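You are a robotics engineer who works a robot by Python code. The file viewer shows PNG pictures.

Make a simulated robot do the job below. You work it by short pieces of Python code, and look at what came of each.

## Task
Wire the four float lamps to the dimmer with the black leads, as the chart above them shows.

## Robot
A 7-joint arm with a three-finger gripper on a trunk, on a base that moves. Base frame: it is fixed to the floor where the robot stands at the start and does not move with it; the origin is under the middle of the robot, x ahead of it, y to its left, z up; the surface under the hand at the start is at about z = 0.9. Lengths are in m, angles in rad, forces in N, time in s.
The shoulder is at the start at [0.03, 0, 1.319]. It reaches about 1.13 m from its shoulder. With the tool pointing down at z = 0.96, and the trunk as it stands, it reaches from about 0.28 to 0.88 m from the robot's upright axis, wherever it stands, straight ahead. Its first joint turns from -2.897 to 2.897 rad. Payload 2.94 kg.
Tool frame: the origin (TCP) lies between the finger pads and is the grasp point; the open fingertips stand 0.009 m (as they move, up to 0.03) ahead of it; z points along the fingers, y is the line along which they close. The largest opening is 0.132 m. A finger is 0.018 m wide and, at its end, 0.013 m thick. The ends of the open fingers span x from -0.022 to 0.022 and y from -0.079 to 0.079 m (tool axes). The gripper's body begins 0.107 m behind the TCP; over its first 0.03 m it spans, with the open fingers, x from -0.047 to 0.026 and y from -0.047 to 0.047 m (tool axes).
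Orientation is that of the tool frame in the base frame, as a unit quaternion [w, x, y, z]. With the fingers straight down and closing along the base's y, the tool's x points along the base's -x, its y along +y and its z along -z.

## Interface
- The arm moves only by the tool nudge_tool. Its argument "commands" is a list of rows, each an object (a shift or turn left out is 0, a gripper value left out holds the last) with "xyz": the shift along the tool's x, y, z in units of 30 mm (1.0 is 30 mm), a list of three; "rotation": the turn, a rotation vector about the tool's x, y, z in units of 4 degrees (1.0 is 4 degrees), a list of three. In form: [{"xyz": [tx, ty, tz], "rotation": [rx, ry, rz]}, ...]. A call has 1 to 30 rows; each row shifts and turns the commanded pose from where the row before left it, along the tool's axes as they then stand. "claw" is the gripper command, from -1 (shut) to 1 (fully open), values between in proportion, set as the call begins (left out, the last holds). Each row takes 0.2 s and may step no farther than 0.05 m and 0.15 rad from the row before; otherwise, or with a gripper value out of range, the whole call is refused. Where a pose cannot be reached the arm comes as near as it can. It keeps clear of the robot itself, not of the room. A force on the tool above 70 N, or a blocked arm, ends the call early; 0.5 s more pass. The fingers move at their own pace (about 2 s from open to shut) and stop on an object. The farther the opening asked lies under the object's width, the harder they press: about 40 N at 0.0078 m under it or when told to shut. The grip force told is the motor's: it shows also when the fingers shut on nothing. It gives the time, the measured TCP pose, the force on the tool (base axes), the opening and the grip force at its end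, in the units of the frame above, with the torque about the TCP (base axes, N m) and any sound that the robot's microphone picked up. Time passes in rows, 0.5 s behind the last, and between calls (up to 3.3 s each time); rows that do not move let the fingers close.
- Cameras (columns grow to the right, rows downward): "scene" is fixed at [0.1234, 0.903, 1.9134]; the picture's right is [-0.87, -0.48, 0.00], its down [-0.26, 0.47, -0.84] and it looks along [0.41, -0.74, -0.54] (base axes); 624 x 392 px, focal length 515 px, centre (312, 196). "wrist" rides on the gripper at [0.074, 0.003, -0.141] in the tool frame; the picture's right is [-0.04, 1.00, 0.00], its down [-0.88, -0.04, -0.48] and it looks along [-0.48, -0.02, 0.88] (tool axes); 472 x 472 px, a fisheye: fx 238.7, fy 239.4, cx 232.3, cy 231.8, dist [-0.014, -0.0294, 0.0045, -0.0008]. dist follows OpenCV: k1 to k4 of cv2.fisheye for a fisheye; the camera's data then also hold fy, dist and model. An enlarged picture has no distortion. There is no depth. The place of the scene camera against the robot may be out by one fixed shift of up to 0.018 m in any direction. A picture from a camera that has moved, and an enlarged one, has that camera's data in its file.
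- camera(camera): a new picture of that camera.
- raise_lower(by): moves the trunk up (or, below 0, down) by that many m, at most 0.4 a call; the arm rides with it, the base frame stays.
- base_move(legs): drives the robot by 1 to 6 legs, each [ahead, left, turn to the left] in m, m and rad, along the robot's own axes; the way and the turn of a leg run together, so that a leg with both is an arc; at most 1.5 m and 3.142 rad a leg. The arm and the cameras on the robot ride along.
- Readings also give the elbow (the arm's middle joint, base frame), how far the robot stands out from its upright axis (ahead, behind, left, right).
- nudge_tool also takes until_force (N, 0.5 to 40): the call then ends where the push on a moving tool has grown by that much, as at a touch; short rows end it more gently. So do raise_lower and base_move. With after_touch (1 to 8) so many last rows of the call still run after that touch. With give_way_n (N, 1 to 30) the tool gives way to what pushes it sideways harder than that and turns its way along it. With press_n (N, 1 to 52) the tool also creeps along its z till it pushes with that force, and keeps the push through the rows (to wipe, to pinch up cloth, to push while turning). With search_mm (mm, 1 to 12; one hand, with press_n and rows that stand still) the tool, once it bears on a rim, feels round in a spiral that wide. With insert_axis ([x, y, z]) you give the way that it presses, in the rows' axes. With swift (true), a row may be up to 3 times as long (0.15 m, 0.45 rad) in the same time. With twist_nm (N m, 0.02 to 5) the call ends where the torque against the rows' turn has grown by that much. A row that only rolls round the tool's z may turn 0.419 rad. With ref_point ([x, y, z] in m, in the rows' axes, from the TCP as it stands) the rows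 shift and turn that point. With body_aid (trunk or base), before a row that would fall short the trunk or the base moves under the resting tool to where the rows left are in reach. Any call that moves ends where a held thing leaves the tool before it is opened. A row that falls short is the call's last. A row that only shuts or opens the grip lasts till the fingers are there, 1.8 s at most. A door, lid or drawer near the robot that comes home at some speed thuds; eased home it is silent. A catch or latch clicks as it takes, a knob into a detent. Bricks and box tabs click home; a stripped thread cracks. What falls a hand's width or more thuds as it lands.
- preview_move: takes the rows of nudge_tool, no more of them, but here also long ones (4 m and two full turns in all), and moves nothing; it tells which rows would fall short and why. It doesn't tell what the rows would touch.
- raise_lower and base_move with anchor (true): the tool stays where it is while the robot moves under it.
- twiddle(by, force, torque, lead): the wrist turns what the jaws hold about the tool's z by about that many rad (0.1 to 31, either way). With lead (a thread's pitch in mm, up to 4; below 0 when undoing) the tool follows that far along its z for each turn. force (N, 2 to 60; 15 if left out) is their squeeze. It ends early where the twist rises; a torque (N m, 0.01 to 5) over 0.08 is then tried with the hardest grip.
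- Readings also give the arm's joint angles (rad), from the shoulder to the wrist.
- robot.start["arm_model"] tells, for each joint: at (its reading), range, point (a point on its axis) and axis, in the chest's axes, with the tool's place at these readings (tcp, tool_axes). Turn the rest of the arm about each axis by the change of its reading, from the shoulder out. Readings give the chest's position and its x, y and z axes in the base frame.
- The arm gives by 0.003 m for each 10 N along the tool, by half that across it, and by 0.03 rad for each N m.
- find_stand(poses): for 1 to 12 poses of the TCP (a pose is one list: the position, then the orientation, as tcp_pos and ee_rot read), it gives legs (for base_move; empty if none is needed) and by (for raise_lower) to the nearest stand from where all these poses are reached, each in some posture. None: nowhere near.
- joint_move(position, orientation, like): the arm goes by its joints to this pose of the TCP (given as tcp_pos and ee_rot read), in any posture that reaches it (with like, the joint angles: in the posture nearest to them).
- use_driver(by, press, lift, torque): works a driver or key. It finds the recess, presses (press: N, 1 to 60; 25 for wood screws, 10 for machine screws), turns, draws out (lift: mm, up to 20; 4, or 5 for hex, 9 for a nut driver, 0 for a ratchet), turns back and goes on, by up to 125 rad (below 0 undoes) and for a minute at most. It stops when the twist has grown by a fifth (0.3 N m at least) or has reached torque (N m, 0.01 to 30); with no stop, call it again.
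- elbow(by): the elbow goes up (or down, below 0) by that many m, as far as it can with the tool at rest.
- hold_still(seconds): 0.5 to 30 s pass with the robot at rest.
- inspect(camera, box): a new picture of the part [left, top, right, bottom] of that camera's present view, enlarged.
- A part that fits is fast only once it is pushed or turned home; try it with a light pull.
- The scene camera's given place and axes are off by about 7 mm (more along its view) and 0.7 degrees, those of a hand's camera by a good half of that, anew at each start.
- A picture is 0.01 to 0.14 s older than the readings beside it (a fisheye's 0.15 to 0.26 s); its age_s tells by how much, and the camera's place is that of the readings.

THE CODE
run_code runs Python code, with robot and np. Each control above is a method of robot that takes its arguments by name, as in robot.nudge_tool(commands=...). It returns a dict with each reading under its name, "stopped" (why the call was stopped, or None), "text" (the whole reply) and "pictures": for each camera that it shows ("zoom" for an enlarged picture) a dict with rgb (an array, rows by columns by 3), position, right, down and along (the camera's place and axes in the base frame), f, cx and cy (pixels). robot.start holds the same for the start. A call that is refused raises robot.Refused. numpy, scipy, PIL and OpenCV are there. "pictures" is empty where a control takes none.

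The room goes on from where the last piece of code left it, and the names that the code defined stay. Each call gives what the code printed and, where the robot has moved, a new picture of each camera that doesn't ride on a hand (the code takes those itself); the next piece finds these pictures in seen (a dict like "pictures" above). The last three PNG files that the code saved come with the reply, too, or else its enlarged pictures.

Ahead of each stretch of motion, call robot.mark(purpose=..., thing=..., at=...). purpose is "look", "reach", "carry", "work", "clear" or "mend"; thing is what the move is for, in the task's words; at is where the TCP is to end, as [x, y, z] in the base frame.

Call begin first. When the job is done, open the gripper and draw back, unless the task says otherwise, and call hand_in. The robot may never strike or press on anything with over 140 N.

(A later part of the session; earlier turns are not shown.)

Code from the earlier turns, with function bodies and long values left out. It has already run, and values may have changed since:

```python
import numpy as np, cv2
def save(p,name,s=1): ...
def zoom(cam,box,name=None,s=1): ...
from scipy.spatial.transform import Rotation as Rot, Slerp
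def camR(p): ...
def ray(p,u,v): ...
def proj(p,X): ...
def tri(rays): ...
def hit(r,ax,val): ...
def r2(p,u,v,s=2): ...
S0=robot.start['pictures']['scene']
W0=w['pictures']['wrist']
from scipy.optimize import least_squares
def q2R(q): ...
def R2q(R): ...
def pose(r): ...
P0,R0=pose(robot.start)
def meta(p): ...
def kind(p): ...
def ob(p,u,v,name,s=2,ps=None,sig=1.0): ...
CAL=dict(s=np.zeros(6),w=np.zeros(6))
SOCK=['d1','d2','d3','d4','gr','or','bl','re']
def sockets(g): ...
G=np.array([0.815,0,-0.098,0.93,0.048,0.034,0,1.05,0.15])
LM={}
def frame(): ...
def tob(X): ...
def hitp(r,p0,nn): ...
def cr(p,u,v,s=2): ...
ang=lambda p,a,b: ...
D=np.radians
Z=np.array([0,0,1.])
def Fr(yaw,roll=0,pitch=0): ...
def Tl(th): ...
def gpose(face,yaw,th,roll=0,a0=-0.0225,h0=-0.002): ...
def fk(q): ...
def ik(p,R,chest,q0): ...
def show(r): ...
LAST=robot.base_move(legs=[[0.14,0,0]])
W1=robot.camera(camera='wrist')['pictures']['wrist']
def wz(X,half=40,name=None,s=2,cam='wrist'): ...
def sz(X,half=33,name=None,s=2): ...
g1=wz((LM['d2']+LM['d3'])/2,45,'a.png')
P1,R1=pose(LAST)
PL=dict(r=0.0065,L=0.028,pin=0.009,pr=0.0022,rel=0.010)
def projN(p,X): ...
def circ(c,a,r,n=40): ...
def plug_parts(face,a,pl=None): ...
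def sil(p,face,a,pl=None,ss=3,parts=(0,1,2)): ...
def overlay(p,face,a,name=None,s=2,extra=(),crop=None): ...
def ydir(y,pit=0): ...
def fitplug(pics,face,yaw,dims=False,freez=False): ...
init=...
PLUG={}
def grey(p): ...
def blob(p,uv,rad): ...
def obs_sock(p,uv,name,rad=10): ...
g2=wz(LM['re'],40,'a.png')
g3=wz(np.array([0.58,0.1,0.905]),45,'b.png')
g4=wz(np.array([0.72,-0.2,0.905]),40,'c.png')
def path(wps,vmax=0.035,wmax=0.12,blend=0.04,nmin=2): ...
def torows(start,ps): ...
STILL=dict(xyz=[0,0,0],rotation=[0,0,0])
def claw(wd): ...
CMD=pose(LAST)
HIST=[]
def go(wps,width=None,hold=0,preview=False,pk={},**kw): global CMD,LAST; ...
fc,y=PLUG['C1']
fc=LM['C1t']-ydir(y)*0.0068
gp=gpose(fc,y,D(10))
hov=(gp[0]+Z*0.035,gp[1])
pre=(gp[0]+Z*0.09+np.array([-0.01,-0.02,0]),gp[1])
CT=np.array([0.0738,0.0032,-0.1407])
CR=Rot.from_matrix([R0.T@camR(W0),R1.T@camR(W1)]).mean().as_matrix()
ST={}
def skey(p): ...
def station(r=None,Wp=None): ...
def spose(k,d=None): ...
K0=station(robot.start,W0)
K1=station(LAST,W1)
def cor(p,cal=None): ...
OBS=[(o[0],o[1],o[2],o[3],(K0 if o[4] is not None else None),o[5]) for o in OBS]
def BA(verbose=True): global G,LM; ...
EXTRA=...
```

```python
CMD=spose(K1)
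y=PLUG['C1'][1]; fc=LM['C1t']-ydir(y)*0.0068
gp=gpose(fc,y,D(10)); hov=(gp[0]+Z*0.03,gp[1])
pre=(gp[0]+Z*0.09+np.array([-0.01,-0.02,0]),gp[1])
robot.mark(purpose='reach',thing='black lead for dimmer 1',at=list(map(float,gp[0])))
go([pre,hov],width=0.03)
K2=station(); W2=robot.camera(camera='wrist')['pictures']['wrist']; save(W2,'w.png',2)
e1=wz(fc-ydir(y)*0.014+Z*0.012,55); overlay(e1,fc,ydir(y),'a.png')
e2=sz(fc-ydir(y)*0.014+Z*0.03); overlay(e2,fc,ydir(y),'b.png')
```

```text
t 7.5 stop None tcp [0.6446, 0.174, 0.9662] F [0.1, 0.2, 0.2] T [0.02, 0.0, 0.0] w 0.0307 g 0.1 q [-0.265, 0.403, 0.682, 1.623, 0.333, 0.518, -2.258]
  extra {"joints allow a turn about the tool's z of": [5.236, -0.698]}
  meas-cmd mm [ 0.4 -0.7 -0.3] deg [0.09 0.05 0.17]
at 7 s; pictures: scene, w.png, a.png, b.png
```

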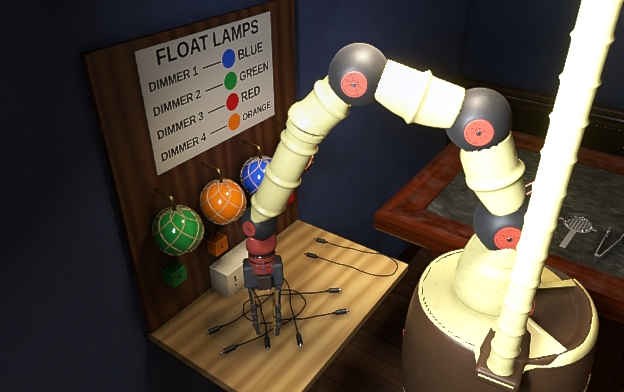

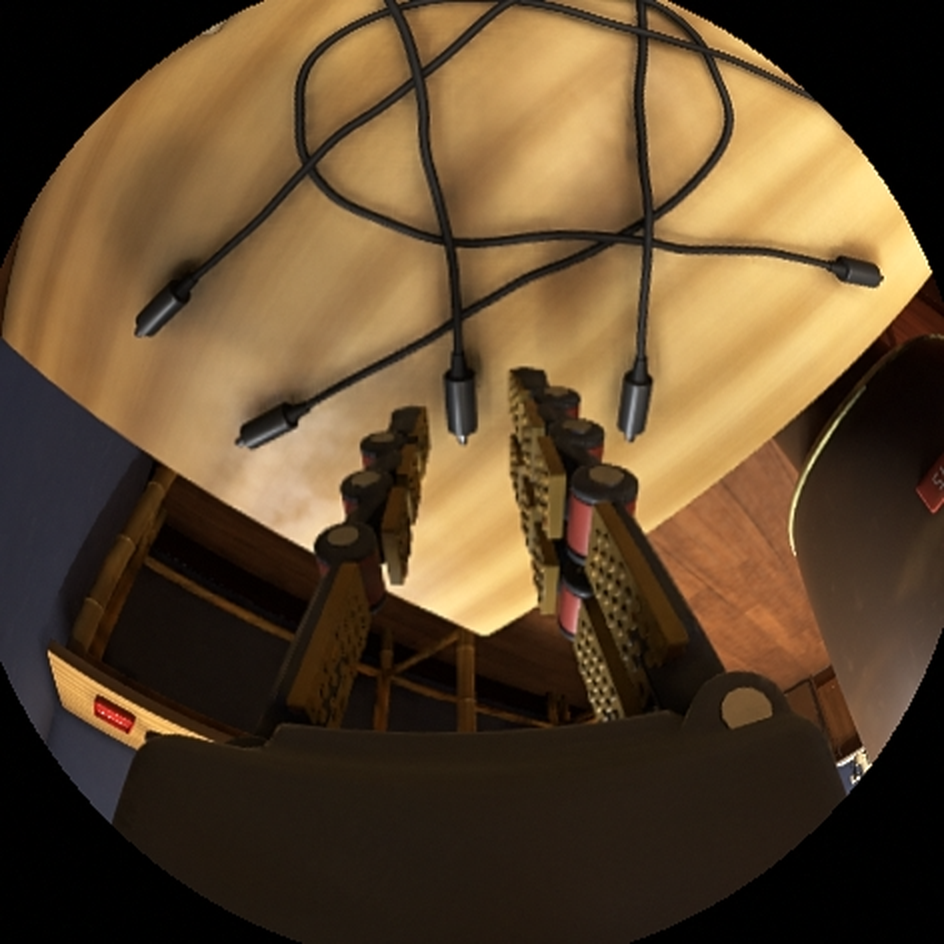

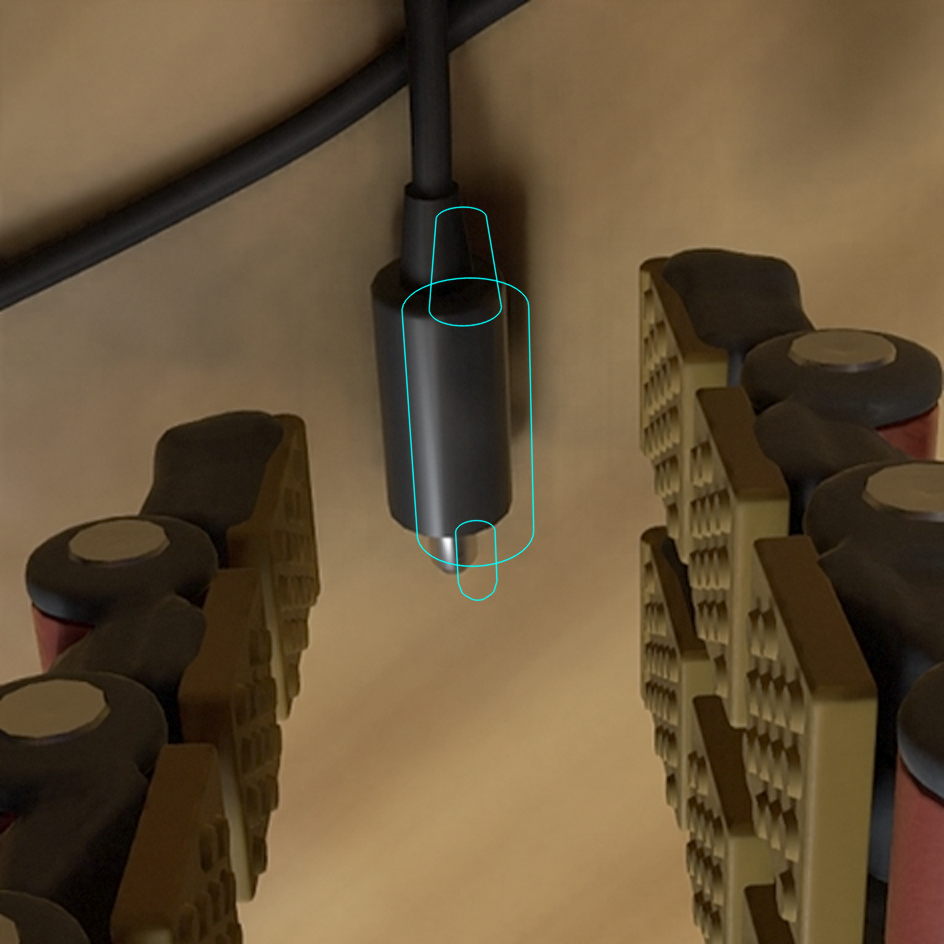

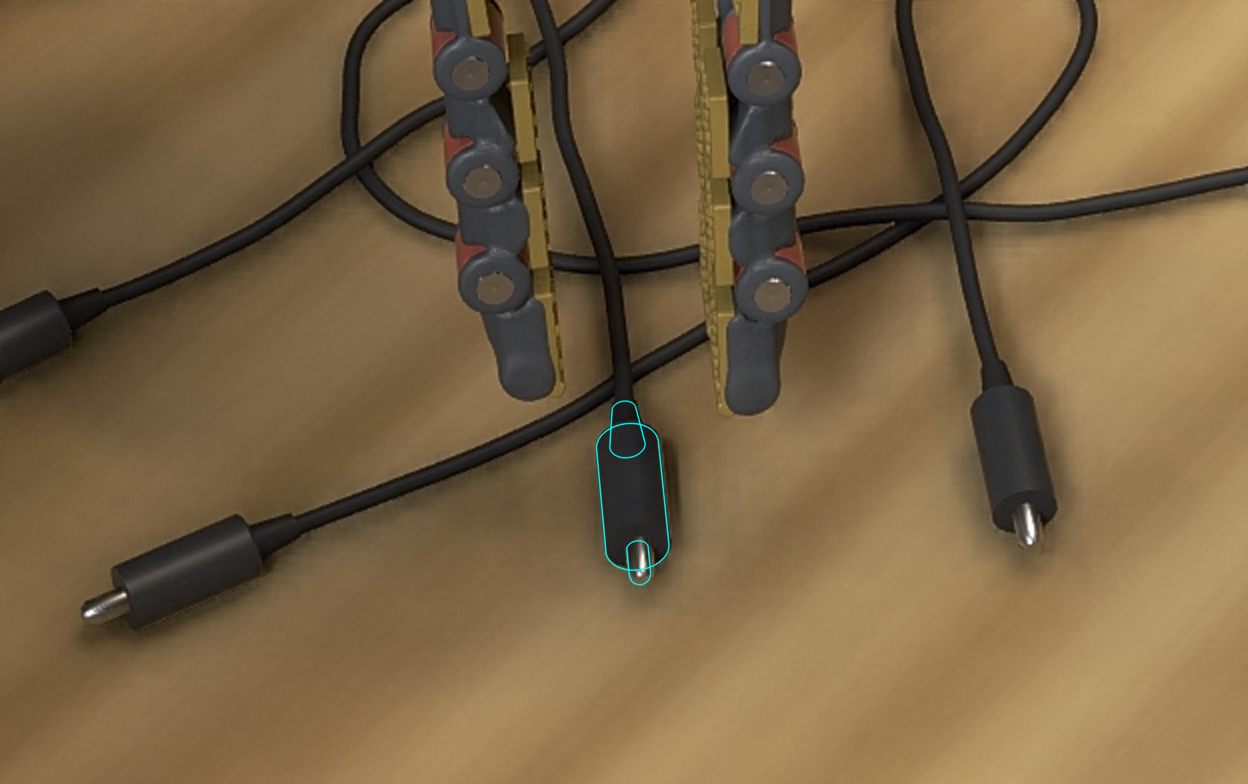

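```python
def obs_plug(p,name,fc,y,sig=2):
    f2_,y2,_,sc=fitplug([p],fc,y,freez=False); q=cor(p)
    ob(p,*proj(q,f2_-ydir(y2)*0.016),name+'c',s=1,sig=sig)
    return f2_,y2,overlay(p,f2_,ydir(y2),s=2,crop=150)
ims=[];ims2=[]
ZP=0.909
for k in ['B1','B2','C1','C2','D2']:
    p,t,rr=init[k]; T=hit(cr(p,*t),2,ZP);Rr=hit(cr(p,*rr),2,ZP);a=(T-Rr)/np.linalg.norm(T-Rr); fc=(T+Rr)/2+a*0.0145; y=np.arctan2(a[1],a[0])
    f_,y_,im=obs_plug(sz(fc-a*0.014,30),k,fc,y); ims.append(im); PLUG[k]=(f_,y_)
    f3_,y3,im=obs_plug(wz(fc-a*0.014,50),k,f_,y_,sig=3); ims2.append(im)
    print(k,f_,np.degrees(y_).round(1),f3_,np.degrees(y3).round(1))
save(np.vstack([np.hstack(ims),np.hstack(ims2)]),'a.png')
tp,tR=spose(K2)
def tipsat(wd,L=0.03): return {'th+':(0.009,-wd/2,L),'th-':(-0.009,-wd/2,L),'r+':(0.022,wd/2,L),'r-':(0.004,wd/2,L),'f+':(-0.004,wd/2,L),'f-':(-0.022,wd/2,L)}
for k,t in tipsat(0.0307).items(): print(k,2*proj(cor(e1),tp+tR@t),2*proj(cor(e2),tp+tR@t))
e3=sz(tp+tR@np.array([0,0,0.02]),16,'b.png')
```

```text
B1 [0.7834 0.2279 0.909 ] 62.7 [0.7851 0.2278 0.909 ] 63.6
B2 [0.7123 0.2582 0.909 ] 58.2 [0.7135 0.259  0.909 ] 58.8
C1 [0.6274 0.1964 0.909 ] 127.9 [0.6324 0.196  0.909 ] 126.4
C2 [0.5629 0.1494 0.909 ] 129.5 [0.567  0.1502 0.909 ] 128.6
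D2 [ 0.512 -0.007  0.909] -137.7 [ 0.5171 -0.0047  0.909 ] -140.3
th+ [300.39   413.3299] [547.0604 349.9123]
th- [316.4792 590.6085] [551.8536 403.2932]
r+ [638.9337 257.8496] [689.5694 295.8097]
r- [639.3716 449.351 ] [696.1513 347.8266]
f+ [639.553  528.6799] [699.1318 371.3808]
f- [639.9347 695.5877] [705.9657 425.3895]
at 7 s; pictures: a.png, b.png
```

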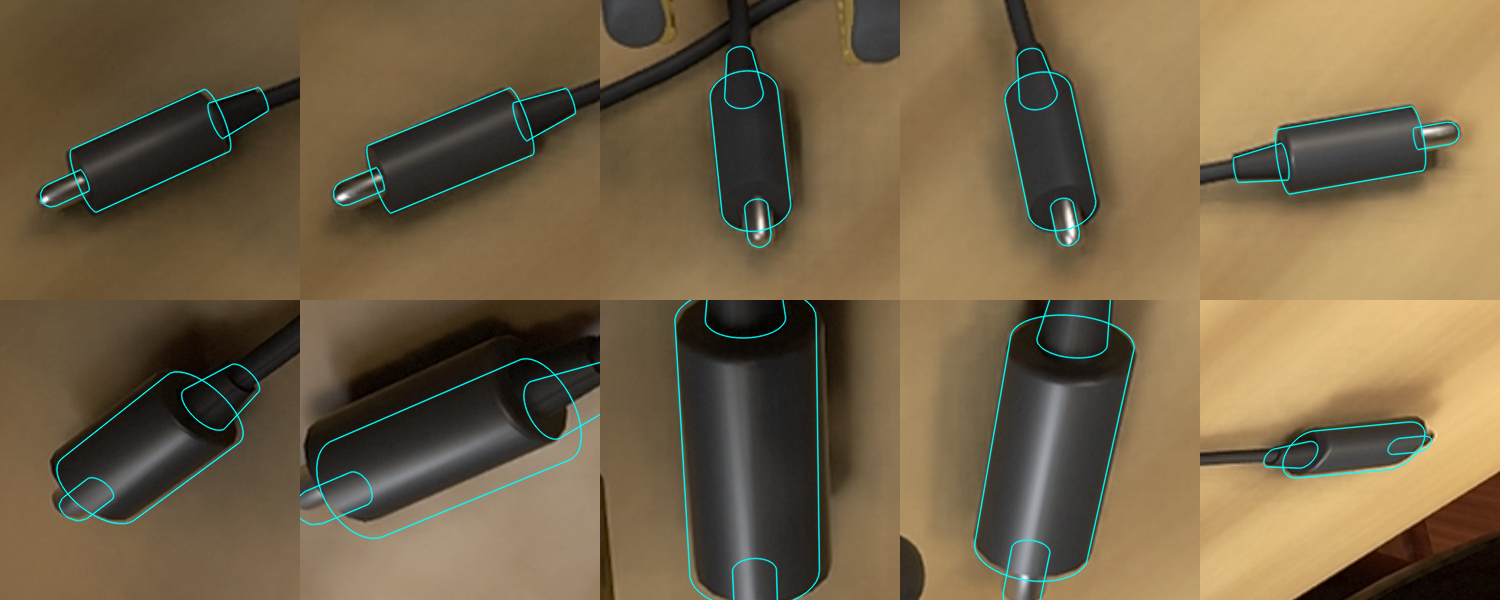

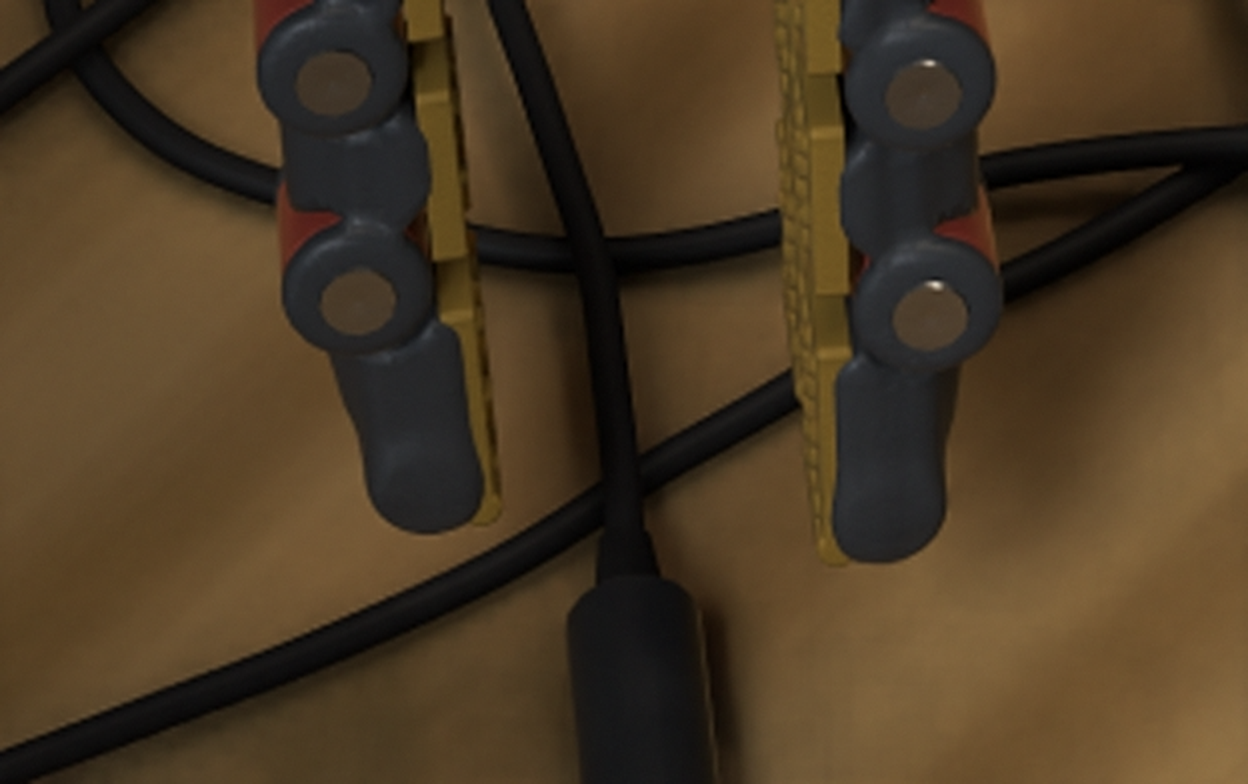

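```python
OBS=[o for o in OBS if not (isinstance(o[3],str) and o[3]=='B2c')]
tt=tipsat(0.0307,0.0295)
for k,uv in {'th+':(302,418),'th-':(319,595),'r+':(639,262),'r-':(641,453),'f+':(640,532),'f-':(641,698)}.items(): ob(e1,*uv,np.array(tt[k]),ps=K2,sig=5)
for k,uv in {'th-':(500,519),'f-':(819,561)}.items(): ob(e3,*uv,np.array(tt[k]),ps=K2,sig=2)
FL=['A1t','A2t','C1t','C2t','D2t','B1c','C1c','C2c','D2c']
EXTRA=[lambda L,g:(np.array([L[n][2] for n in FL])-np.mean([L[n][2] for n in FL]))/0.0003]
BA()
for k,v in LM.items(): print(k,v)
ZP=np.mean([LM[n][2] for n in FL])
fc,y=PLUG['C1']; fc=LM['C1c']+ydir(y)*0.016
fc,y,_,_=fitplug([e1],fc,y); print(fc,np.degrees(y))
tp,tR=spose(K2); print('face in tool',tR.T@(fc-tp),'cmd-est',(CMD[0]-tp)*1000)
overlay(e1,fc,ydir(y),'a.png',extra=[tp+tR@t for t in tt.values()]);_=overlay(e2,fc,ydir(y),'b.png',extra=[tp+tR@t for t in tt.values()])
```

```text
s [ 0.0081  0.0213 -0.0028  0.0098  0.0009  0.0022] 
w [-0.0017 -0.0024  0.0054  0.0012  0.0005  0.0063] [0.0005 0.0005 0.0006 0.0027 0.0024 0.0026] 
G [ 0.8093 -0.0031 -0.1094  0.9276  0.0479  0.0339  0.0001  1.0474  0.1499] 
  [0.0014 0.0012 0.0032 0.0014 0.0002 0.0004 0.0002 0.0013 0.0004]
[('s', 'D2t', 0.62), ('s', 'C1c', 0.62)]
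 st [ 0.449  -0.2151  1.2776] [-1.1  0.4  0.8  0.8 -0.5  0.2] a-b [0.6 0.7 0.7]
 st [ 0.5857 -0.2137  1.2796] [ 2.2 -0.6 -1.  -0.5  0.3 -0.8] a-b [-0.8 -1.  -0.4]
 st [0.6447 0.1738 0.9663] [-0.5  0.1  0.5 -0.4  0.5 -0.4] a-b [-0.2  0.4 -0.2]
d1 [0.8172 0.0684 0.9276]
d2 [0.812  0.0207 0.9276]
d3 [ 0.8067 -0.0269  0.9276]
d4 [ 0.8015 -0.0746  0.9276]
gr [0.8676 0.2168 1.0474]
or [0.8512 0.0678 1.0474]
bl [ 0.8348 -0.0812  1.0474]
re [ 0.8185 -0.2302  1.0474]
A1r [ 0.6942 -0.25    0.9066]
A1t [ 0.7392 -0.2447  0.9066]
A2r [ 0.6844 -0.1709  0.9067]
A2t [ 0.7296 -0.1654  0.9066]
B1c [0.7789 0.2149 0.9066]
C1c [0.6402 0.1847 0.9064]
C1t [0.6254 0.2033 0.9065]
C2c [0.5746 0.1384 0.9067]
C2t [0.5594 0.1564 0.9065]
D2c [0.5254 0.0042 0.9065]
D2t [ 0.5082 -0.0108  0.9067]
box_tbl [0.8875 0.0882 0.9781]
box_tbr [ 0.8666 -0.1085  0.9782]
box_tfl [0.8218 0.0944 0.9776]
box_tfr [ 0.8005 -0.1009  0.9782]
[0.6307 0.1976 0.9064] 126.55747611857463
face in tool [-0.016  -0.0038  0.0641] cmd-est [ 0.0582  0.774  -0.2602]
at 7 s; pictures: a.png, b.png
```

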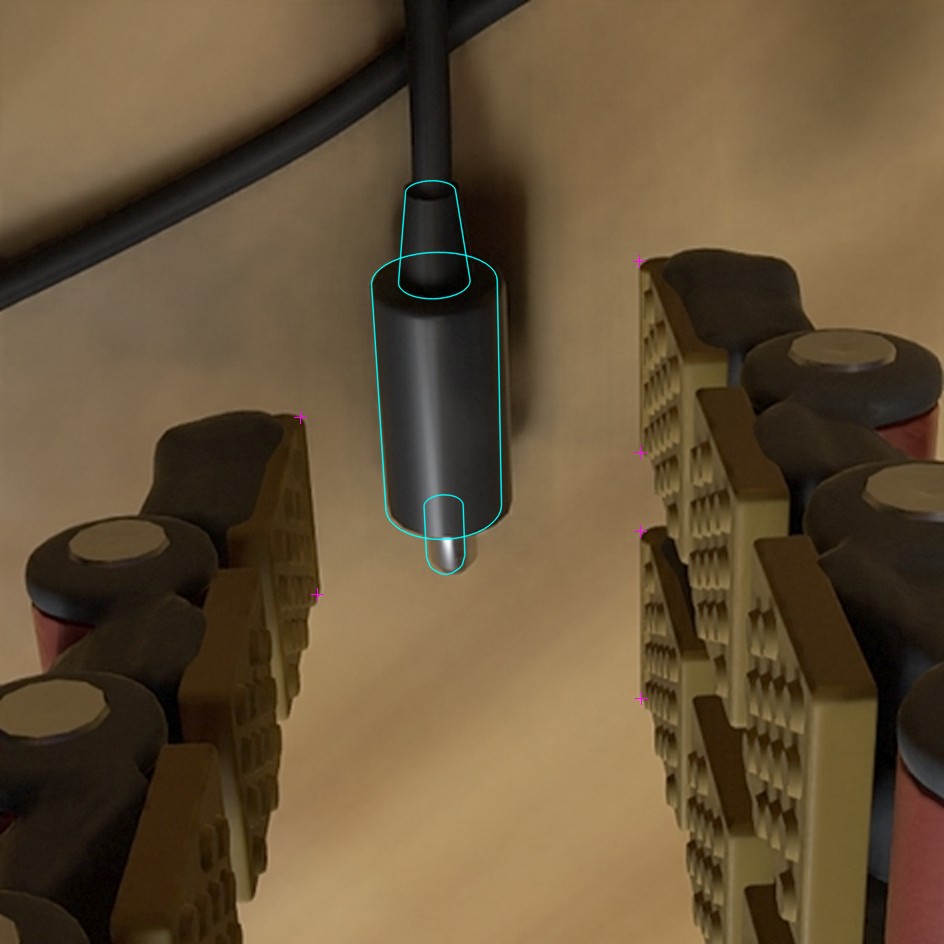

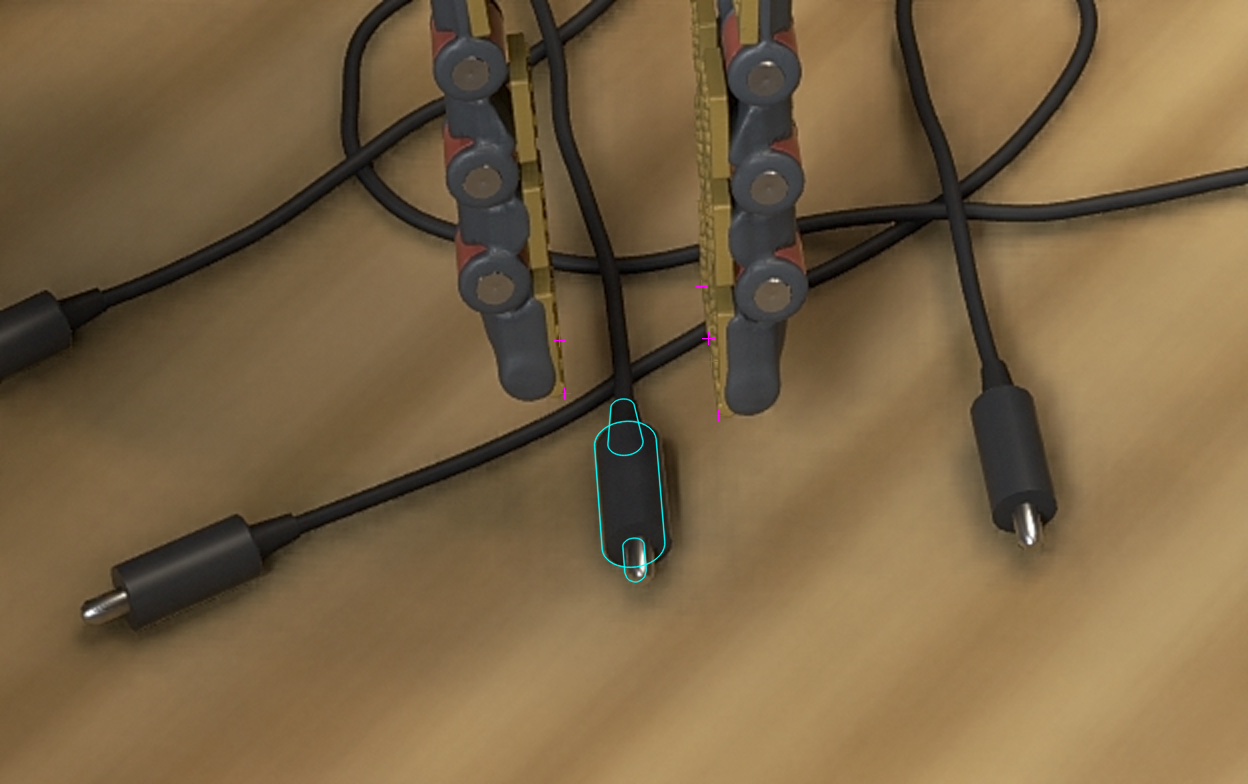

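```python
def intool(p,uv,ax,val,s=2,k=None):
    tp,tR=spose(k or skey(p)); o,d=cr(p,*uv,s); return hit((tR.T@(o-tp),tR.T@d),ax,val)
pv=intool(W2,(746,707),0,0.0265); ko=intool(W1,(840,518),0,0.0235); kc=intool(W2,(604,477),0,0.0235)
print(pv,ko,kc,np.linalg.norm((ko-pv)[1:]),np.linalg.norm((kc-pv)[1:]))
print('knuckle3',intool(e1,(842,348),0,0.0235),intool(e1,(119,540),0,0.0105))
print('plug width',intool(e1,(373,290),2,0.0595),intool(e1,(507,285),2,0.0595),intool(e1,(389,500),2,0.064),intool(e1,(512,497),2,0.064))
```

```text
[ 0.0265  0.0322 -0.1108] [ 0.0235  0.0784 -0.0737] [ 0.0235  0.0285 -0.0509] 0.05916094354289124 0.05997213761992607
knuckle3 [0.0235 0.0279 0.0013] [ 0.0105 -0.0275  0.0015]
plug width [ 0.0109 -0.0097  0.0595] [0.0108 0.0042 0.0595] [-0.0149 -0.0099  0.064 ] [-0.0152  0.0039  0.064 ]
at 7 s; pictures: none, as the robot has not moved
```

```python
PL.update(r=0.007,L=0.0275,pr=0.0026,pin=0.009); TIP=0.0286; ZP=0.9068
fc=fc+tR[:,1]*0.0006; fc[2]=ZP; y=D(127.2)
TH=D(10)
def grasp_pose(fc,y,th,roll=0,gap=0.0007,dz=0):
    return gpose(fc+Z*dz,y,th,roll,a0=-(0.022*np.cos(th)+gap),h0=-0.007+0.022*np.sin(th))
gp=grasp_pose(fc,y,TH)
off=CMD[0]-spose(K2)[0]
go([(gp[0]+off+Z*0.018,gp[1]),(gp[0]+off,gp[1])],width=0.023,pk=dict(vmax=0.009,blend=0.005),hold=2)
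K3=station(); tp,tR=spose(K3); print(LAST['text'])
e1=wz(fc-ydir(y)*0.014,45); overlay(e1,fc,ydir(y),'a.png')
e2=sz(fc-ydir(y)*0.014+Z*0.01,20); _=overlay(e2,fc,ydir(y),'b.png')
```

```text
t 9.1 stop None tcp [0.6491, 0.174, 0.9321] F [-0.5, -0.3, -0.3] T [-0.01, -0.02, 0.01] w 0.0231 g 0.1 q [-0.265, 0.469, 0.705, 1.574, 0.356, 0.482, -2.285]
  extra {'mean force': [-0.18, -0.09, -0.45], "joints allow a turn about the tool's z of": [5.236, -0.698]}
  meas-cmd mm [ 2.3 -2.2  0.6] deg [-0.01  0.11  0.4 ]
t: 9.1
tcp_pos: [0.6491, 0.174, 0.9321]
ee_rot: [-0.038, 0.894, -0.44, -0.079]
ft_force: [-0.5, -0.3, -0.3]
mean force: [-0.18, -0.09, -0.45]
wrist_torque: [-0.01, -0.02, 0.01]
gripper_width: 0.0231
grasp_force: 0.1
joint angles: [-0.265, 0.469, 0.705, 1.574, 0.356, 0.482, -2.285]
elbow: [0.4788, 0.0845, 1.5677]
joints allow a turn about the tool's z of: [5.236, -0.698]
trunk travel left (down, up): [-0.383, 0.157]
robot x, y, heading: [0.1416, 0.0005, 0.001]
stands out: [0.59, 0.279, 0.278, 0.27]
chest position: [0.1471, 0.0033, 1.3188]
chest axes: [[1.0, 0.0, -0.0049], [0.0, 1.0, -0.0021], [0.0049, 0.0021, 1.0]]
at 9 s; pictures: scene, a.png, b.png
```

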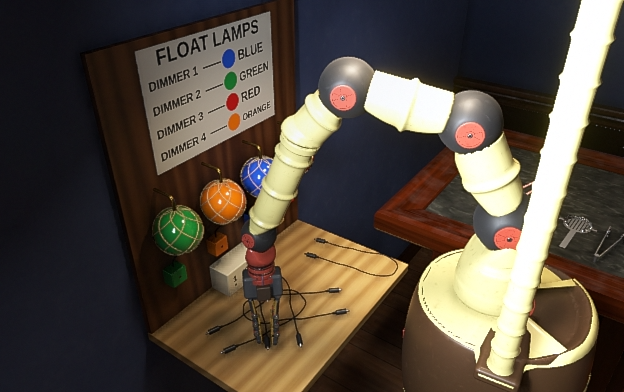

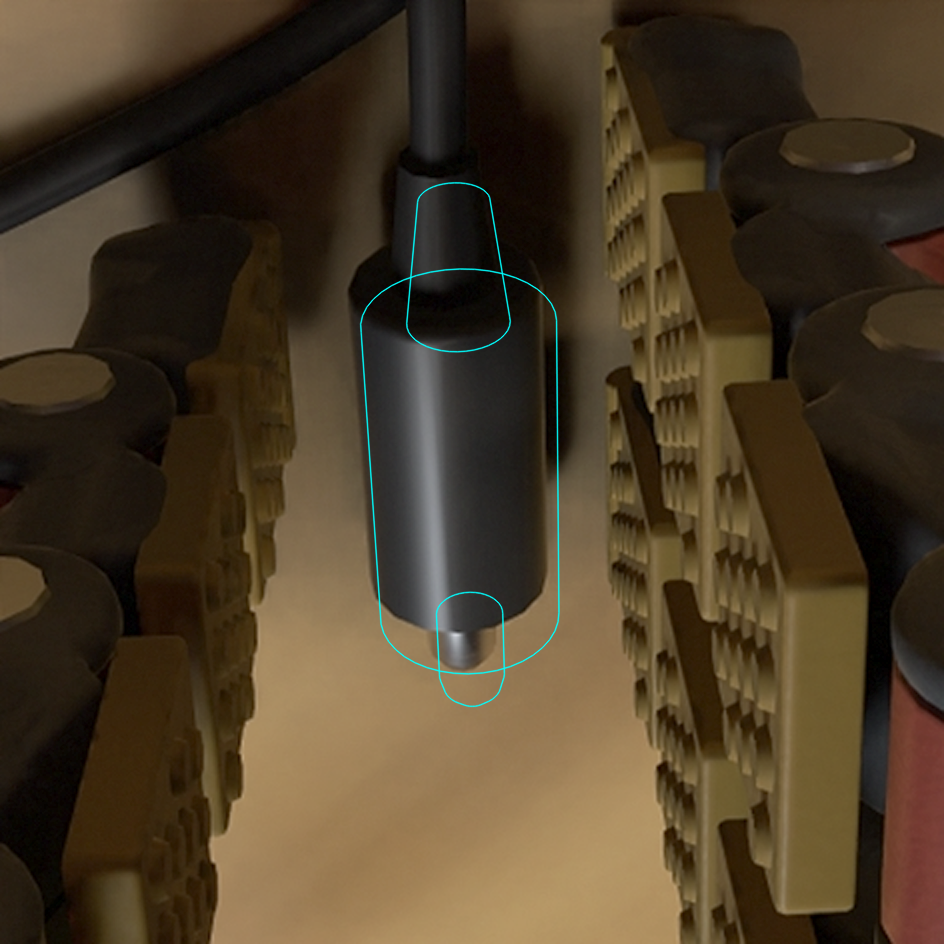

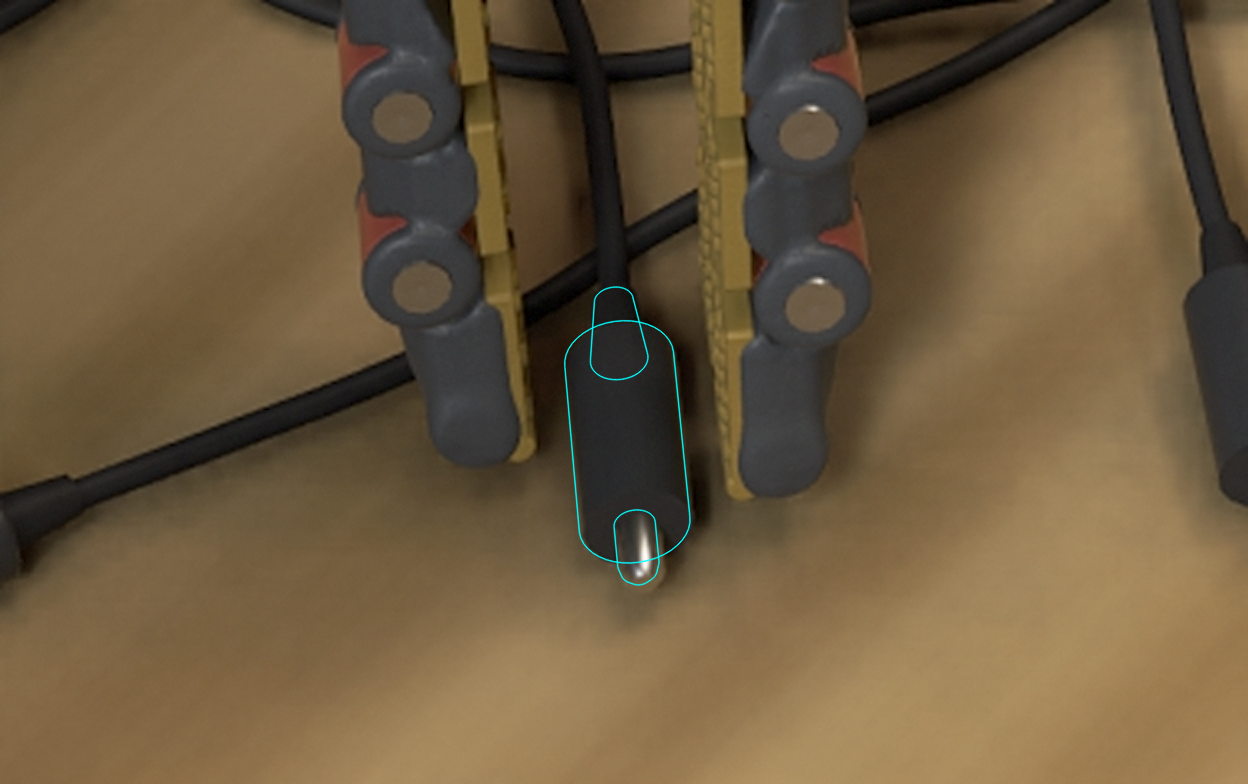

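```python
def setpose(k,p,R):
    m=ST[k]['m']; ST[k]['d']=np.r_[p-m[0],Rot.from_matrix(R@m[1].T).as_rotvec()]
setpose(K3,*gp); tp,tR=spose(K3)
tt=tipsat(0.0231,0.0295-0.0005)
overlay(e1,fc,ydir(y),'a.png',extra=[tp+tR@t for t in tt.values()]);_=overlay(e2,fc,ydir(y),'b.png',extra=[tp+tR@t for t in tt.values()])
print(tR.T@(fc-tp))
```

```text
[-0.0226 -0.      0.0294]
at 9 s; pictures: a.png, b.png
```

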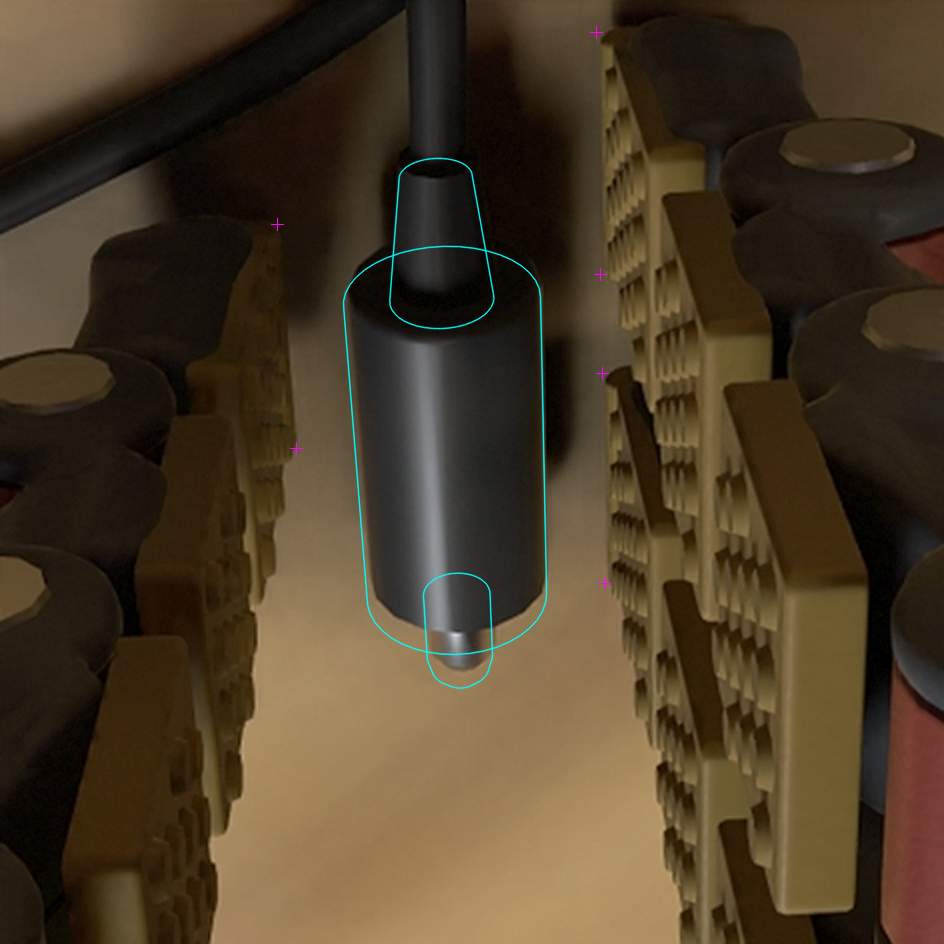

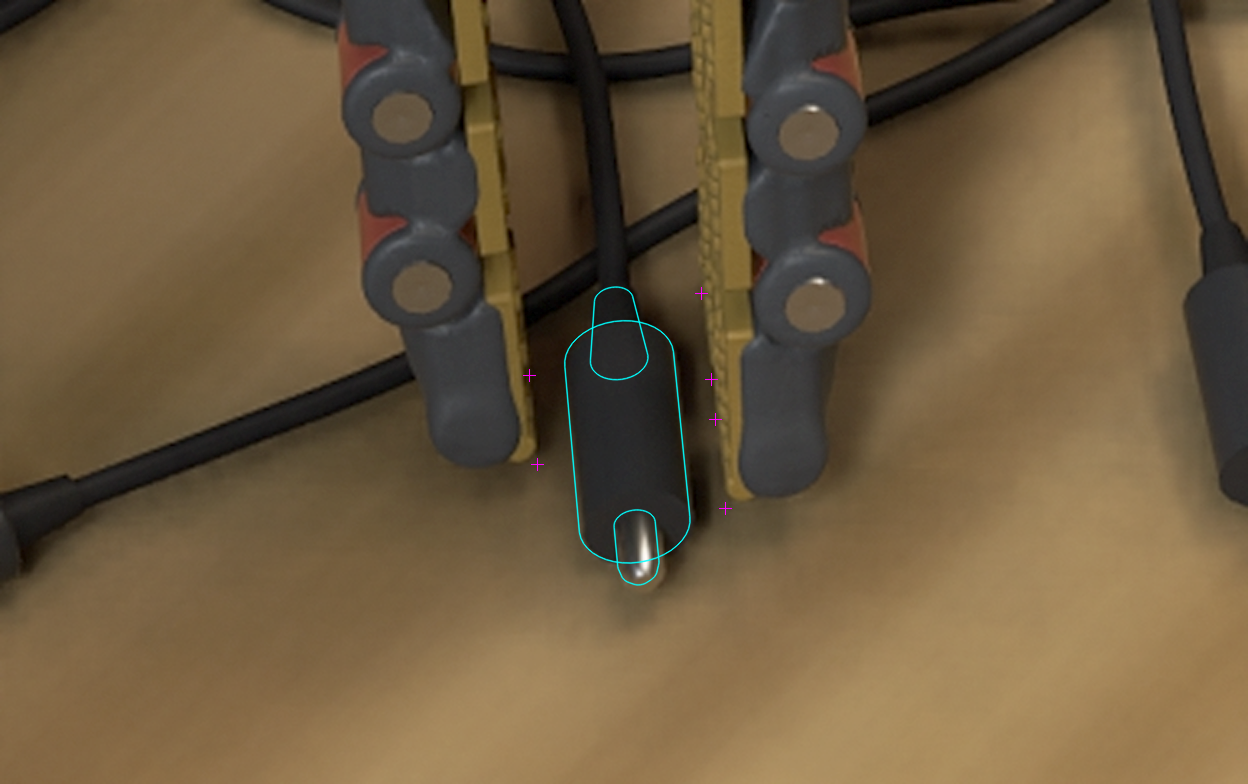

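```python
go([(CMD[0]-Z*0.002,CMD[1])],hold=3)
K3=station(); setpose(K3,*gp); tp,tR=spose(K3)
e1=wz(fc-ydir(y)*0.014,45); e2=sz(fc-ydir(y)*0.014+Z*0.01,20)
overlay(e1,fc,ydir(y),'a.png',extra=[tp+tR@t for t in tt.values()]);_=overlay(e2,fc,ydir(y),'b.png',extra=[tp+tR@t for t in tt.values()])
```

```text
t 10.2 stop None tcp [0.6489, 0.1742, 0.9317] F [-0.9, -0.4, 4.0] T [-0.17, 0.07, -0.04] w 0.0231 g 0.1 q [-0.267, 0.473, 0.703, 1.573, 0.347, 0.483, -2.274]
  extra {'mean force': [-0.9, -0.95, 4.39], "joints allow a turn about the tool's z of": [5.236, -0.698]}
  meas-cmd mm [ 2.1 -2.   2.2] deg [-0.16  0.31  0.42]
at 10 s; pictures: scene, a.png, b.png
```

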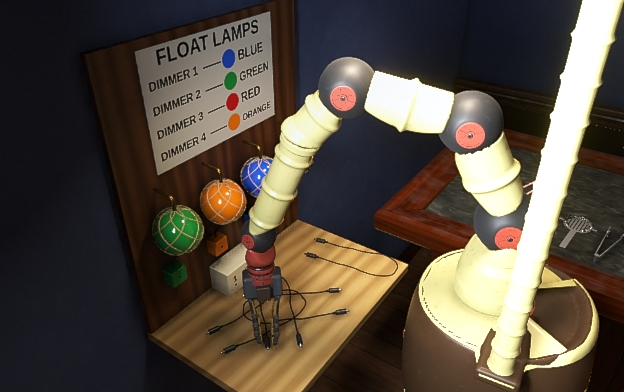

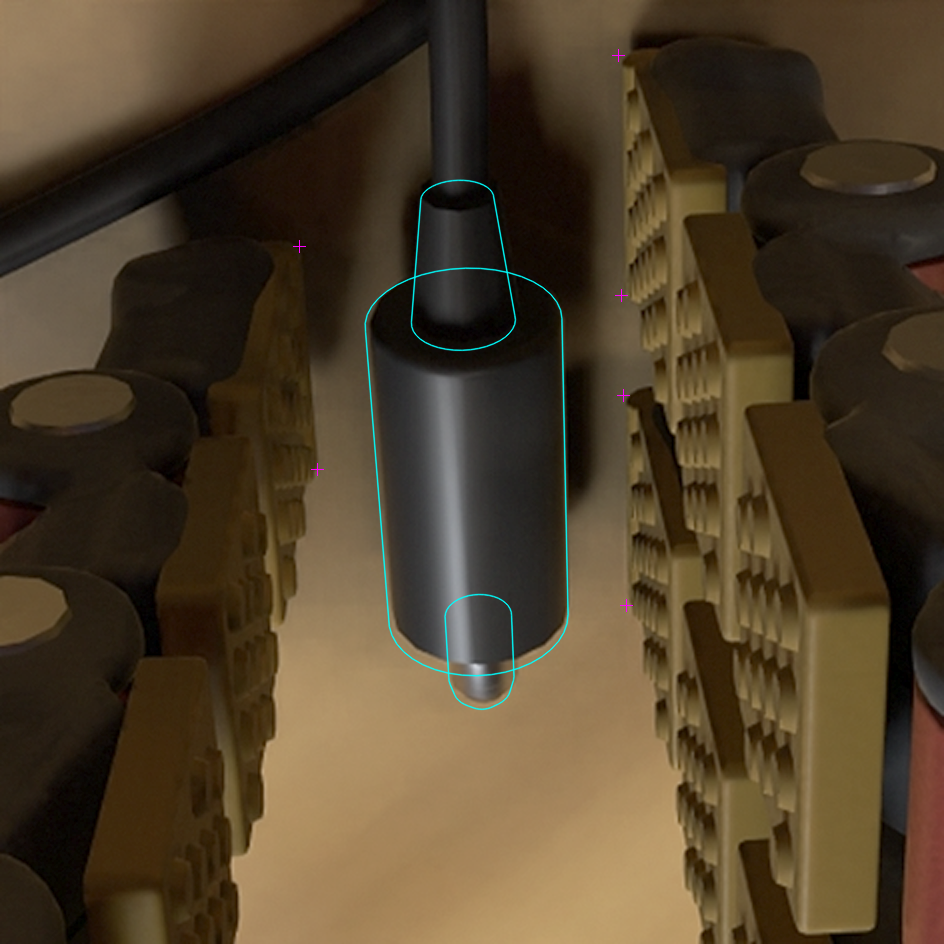

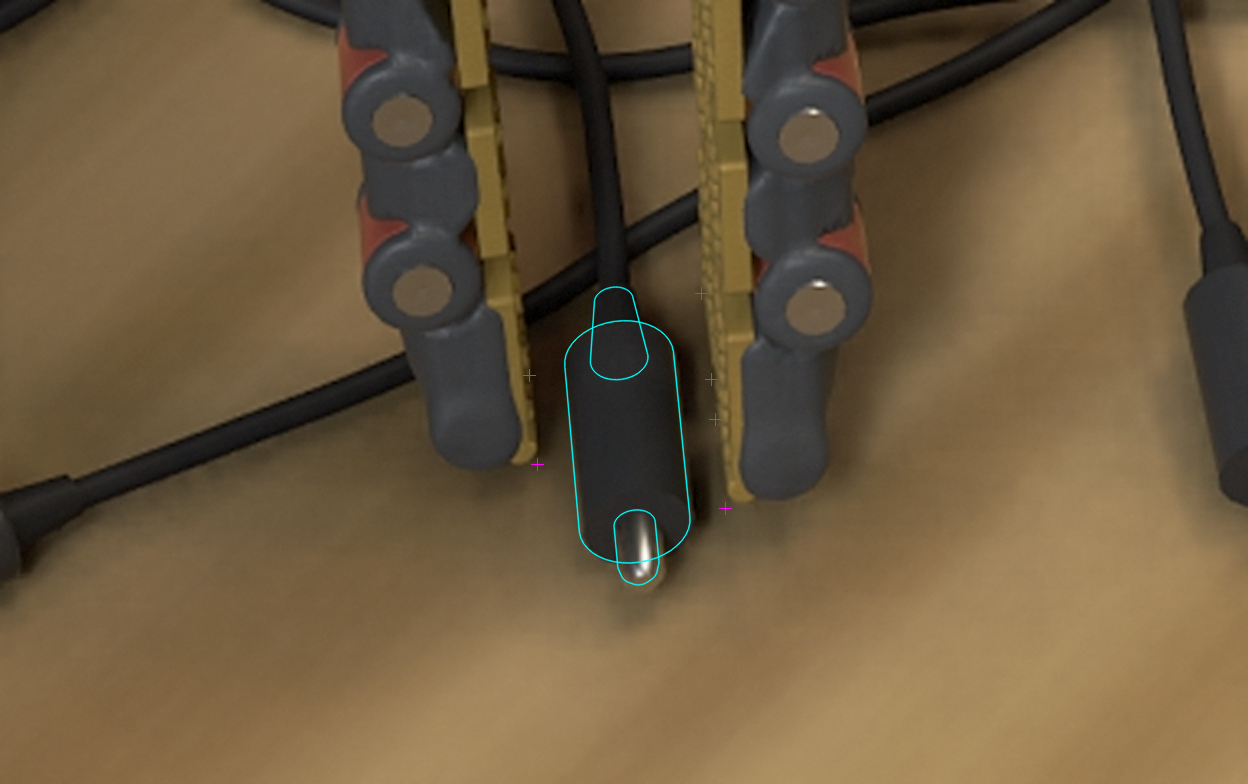

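```python
PL.update(r=0.007,L=0.026,pr=0.00275,pin=0.0095,rel=0.011); fc=fc-ydir(y)*0.00075
go([],width=0.0,hold=3)
K3=station(); setpose(K3,*gp); tp,tR=spose(K3)
e1=wz(fc-ydir(y)*0.014,45); e2=sz(fc-ydir(y)*0.014+Z*0.01,20)
overlay(e1,fc,ydir(y),'a.png');_=overlay(e2,fc,ydir(y),'b.png')
```

```text
t 11.8 stop None tcp [0.648, 0.1752, 0.9321] F [0.2, -1.2, 3.4] T [-0.11, 0.06, -0.02] w 0.0141 g 40.2 q [-0.265, 0.473, 0.707, 1.573, 0.358, 0.48, -2.278]
  extra {'mean force': [-0.83, -1.36, 3.72], "joints allow a turn about the tool's z of": [5.236, -0.698]}
  meas-cmd mm [ 1.2 -1.   2.6] deg [-0.2   0.1  -0.26]
at 12 s; pictures: scene, a.png, b.png
```

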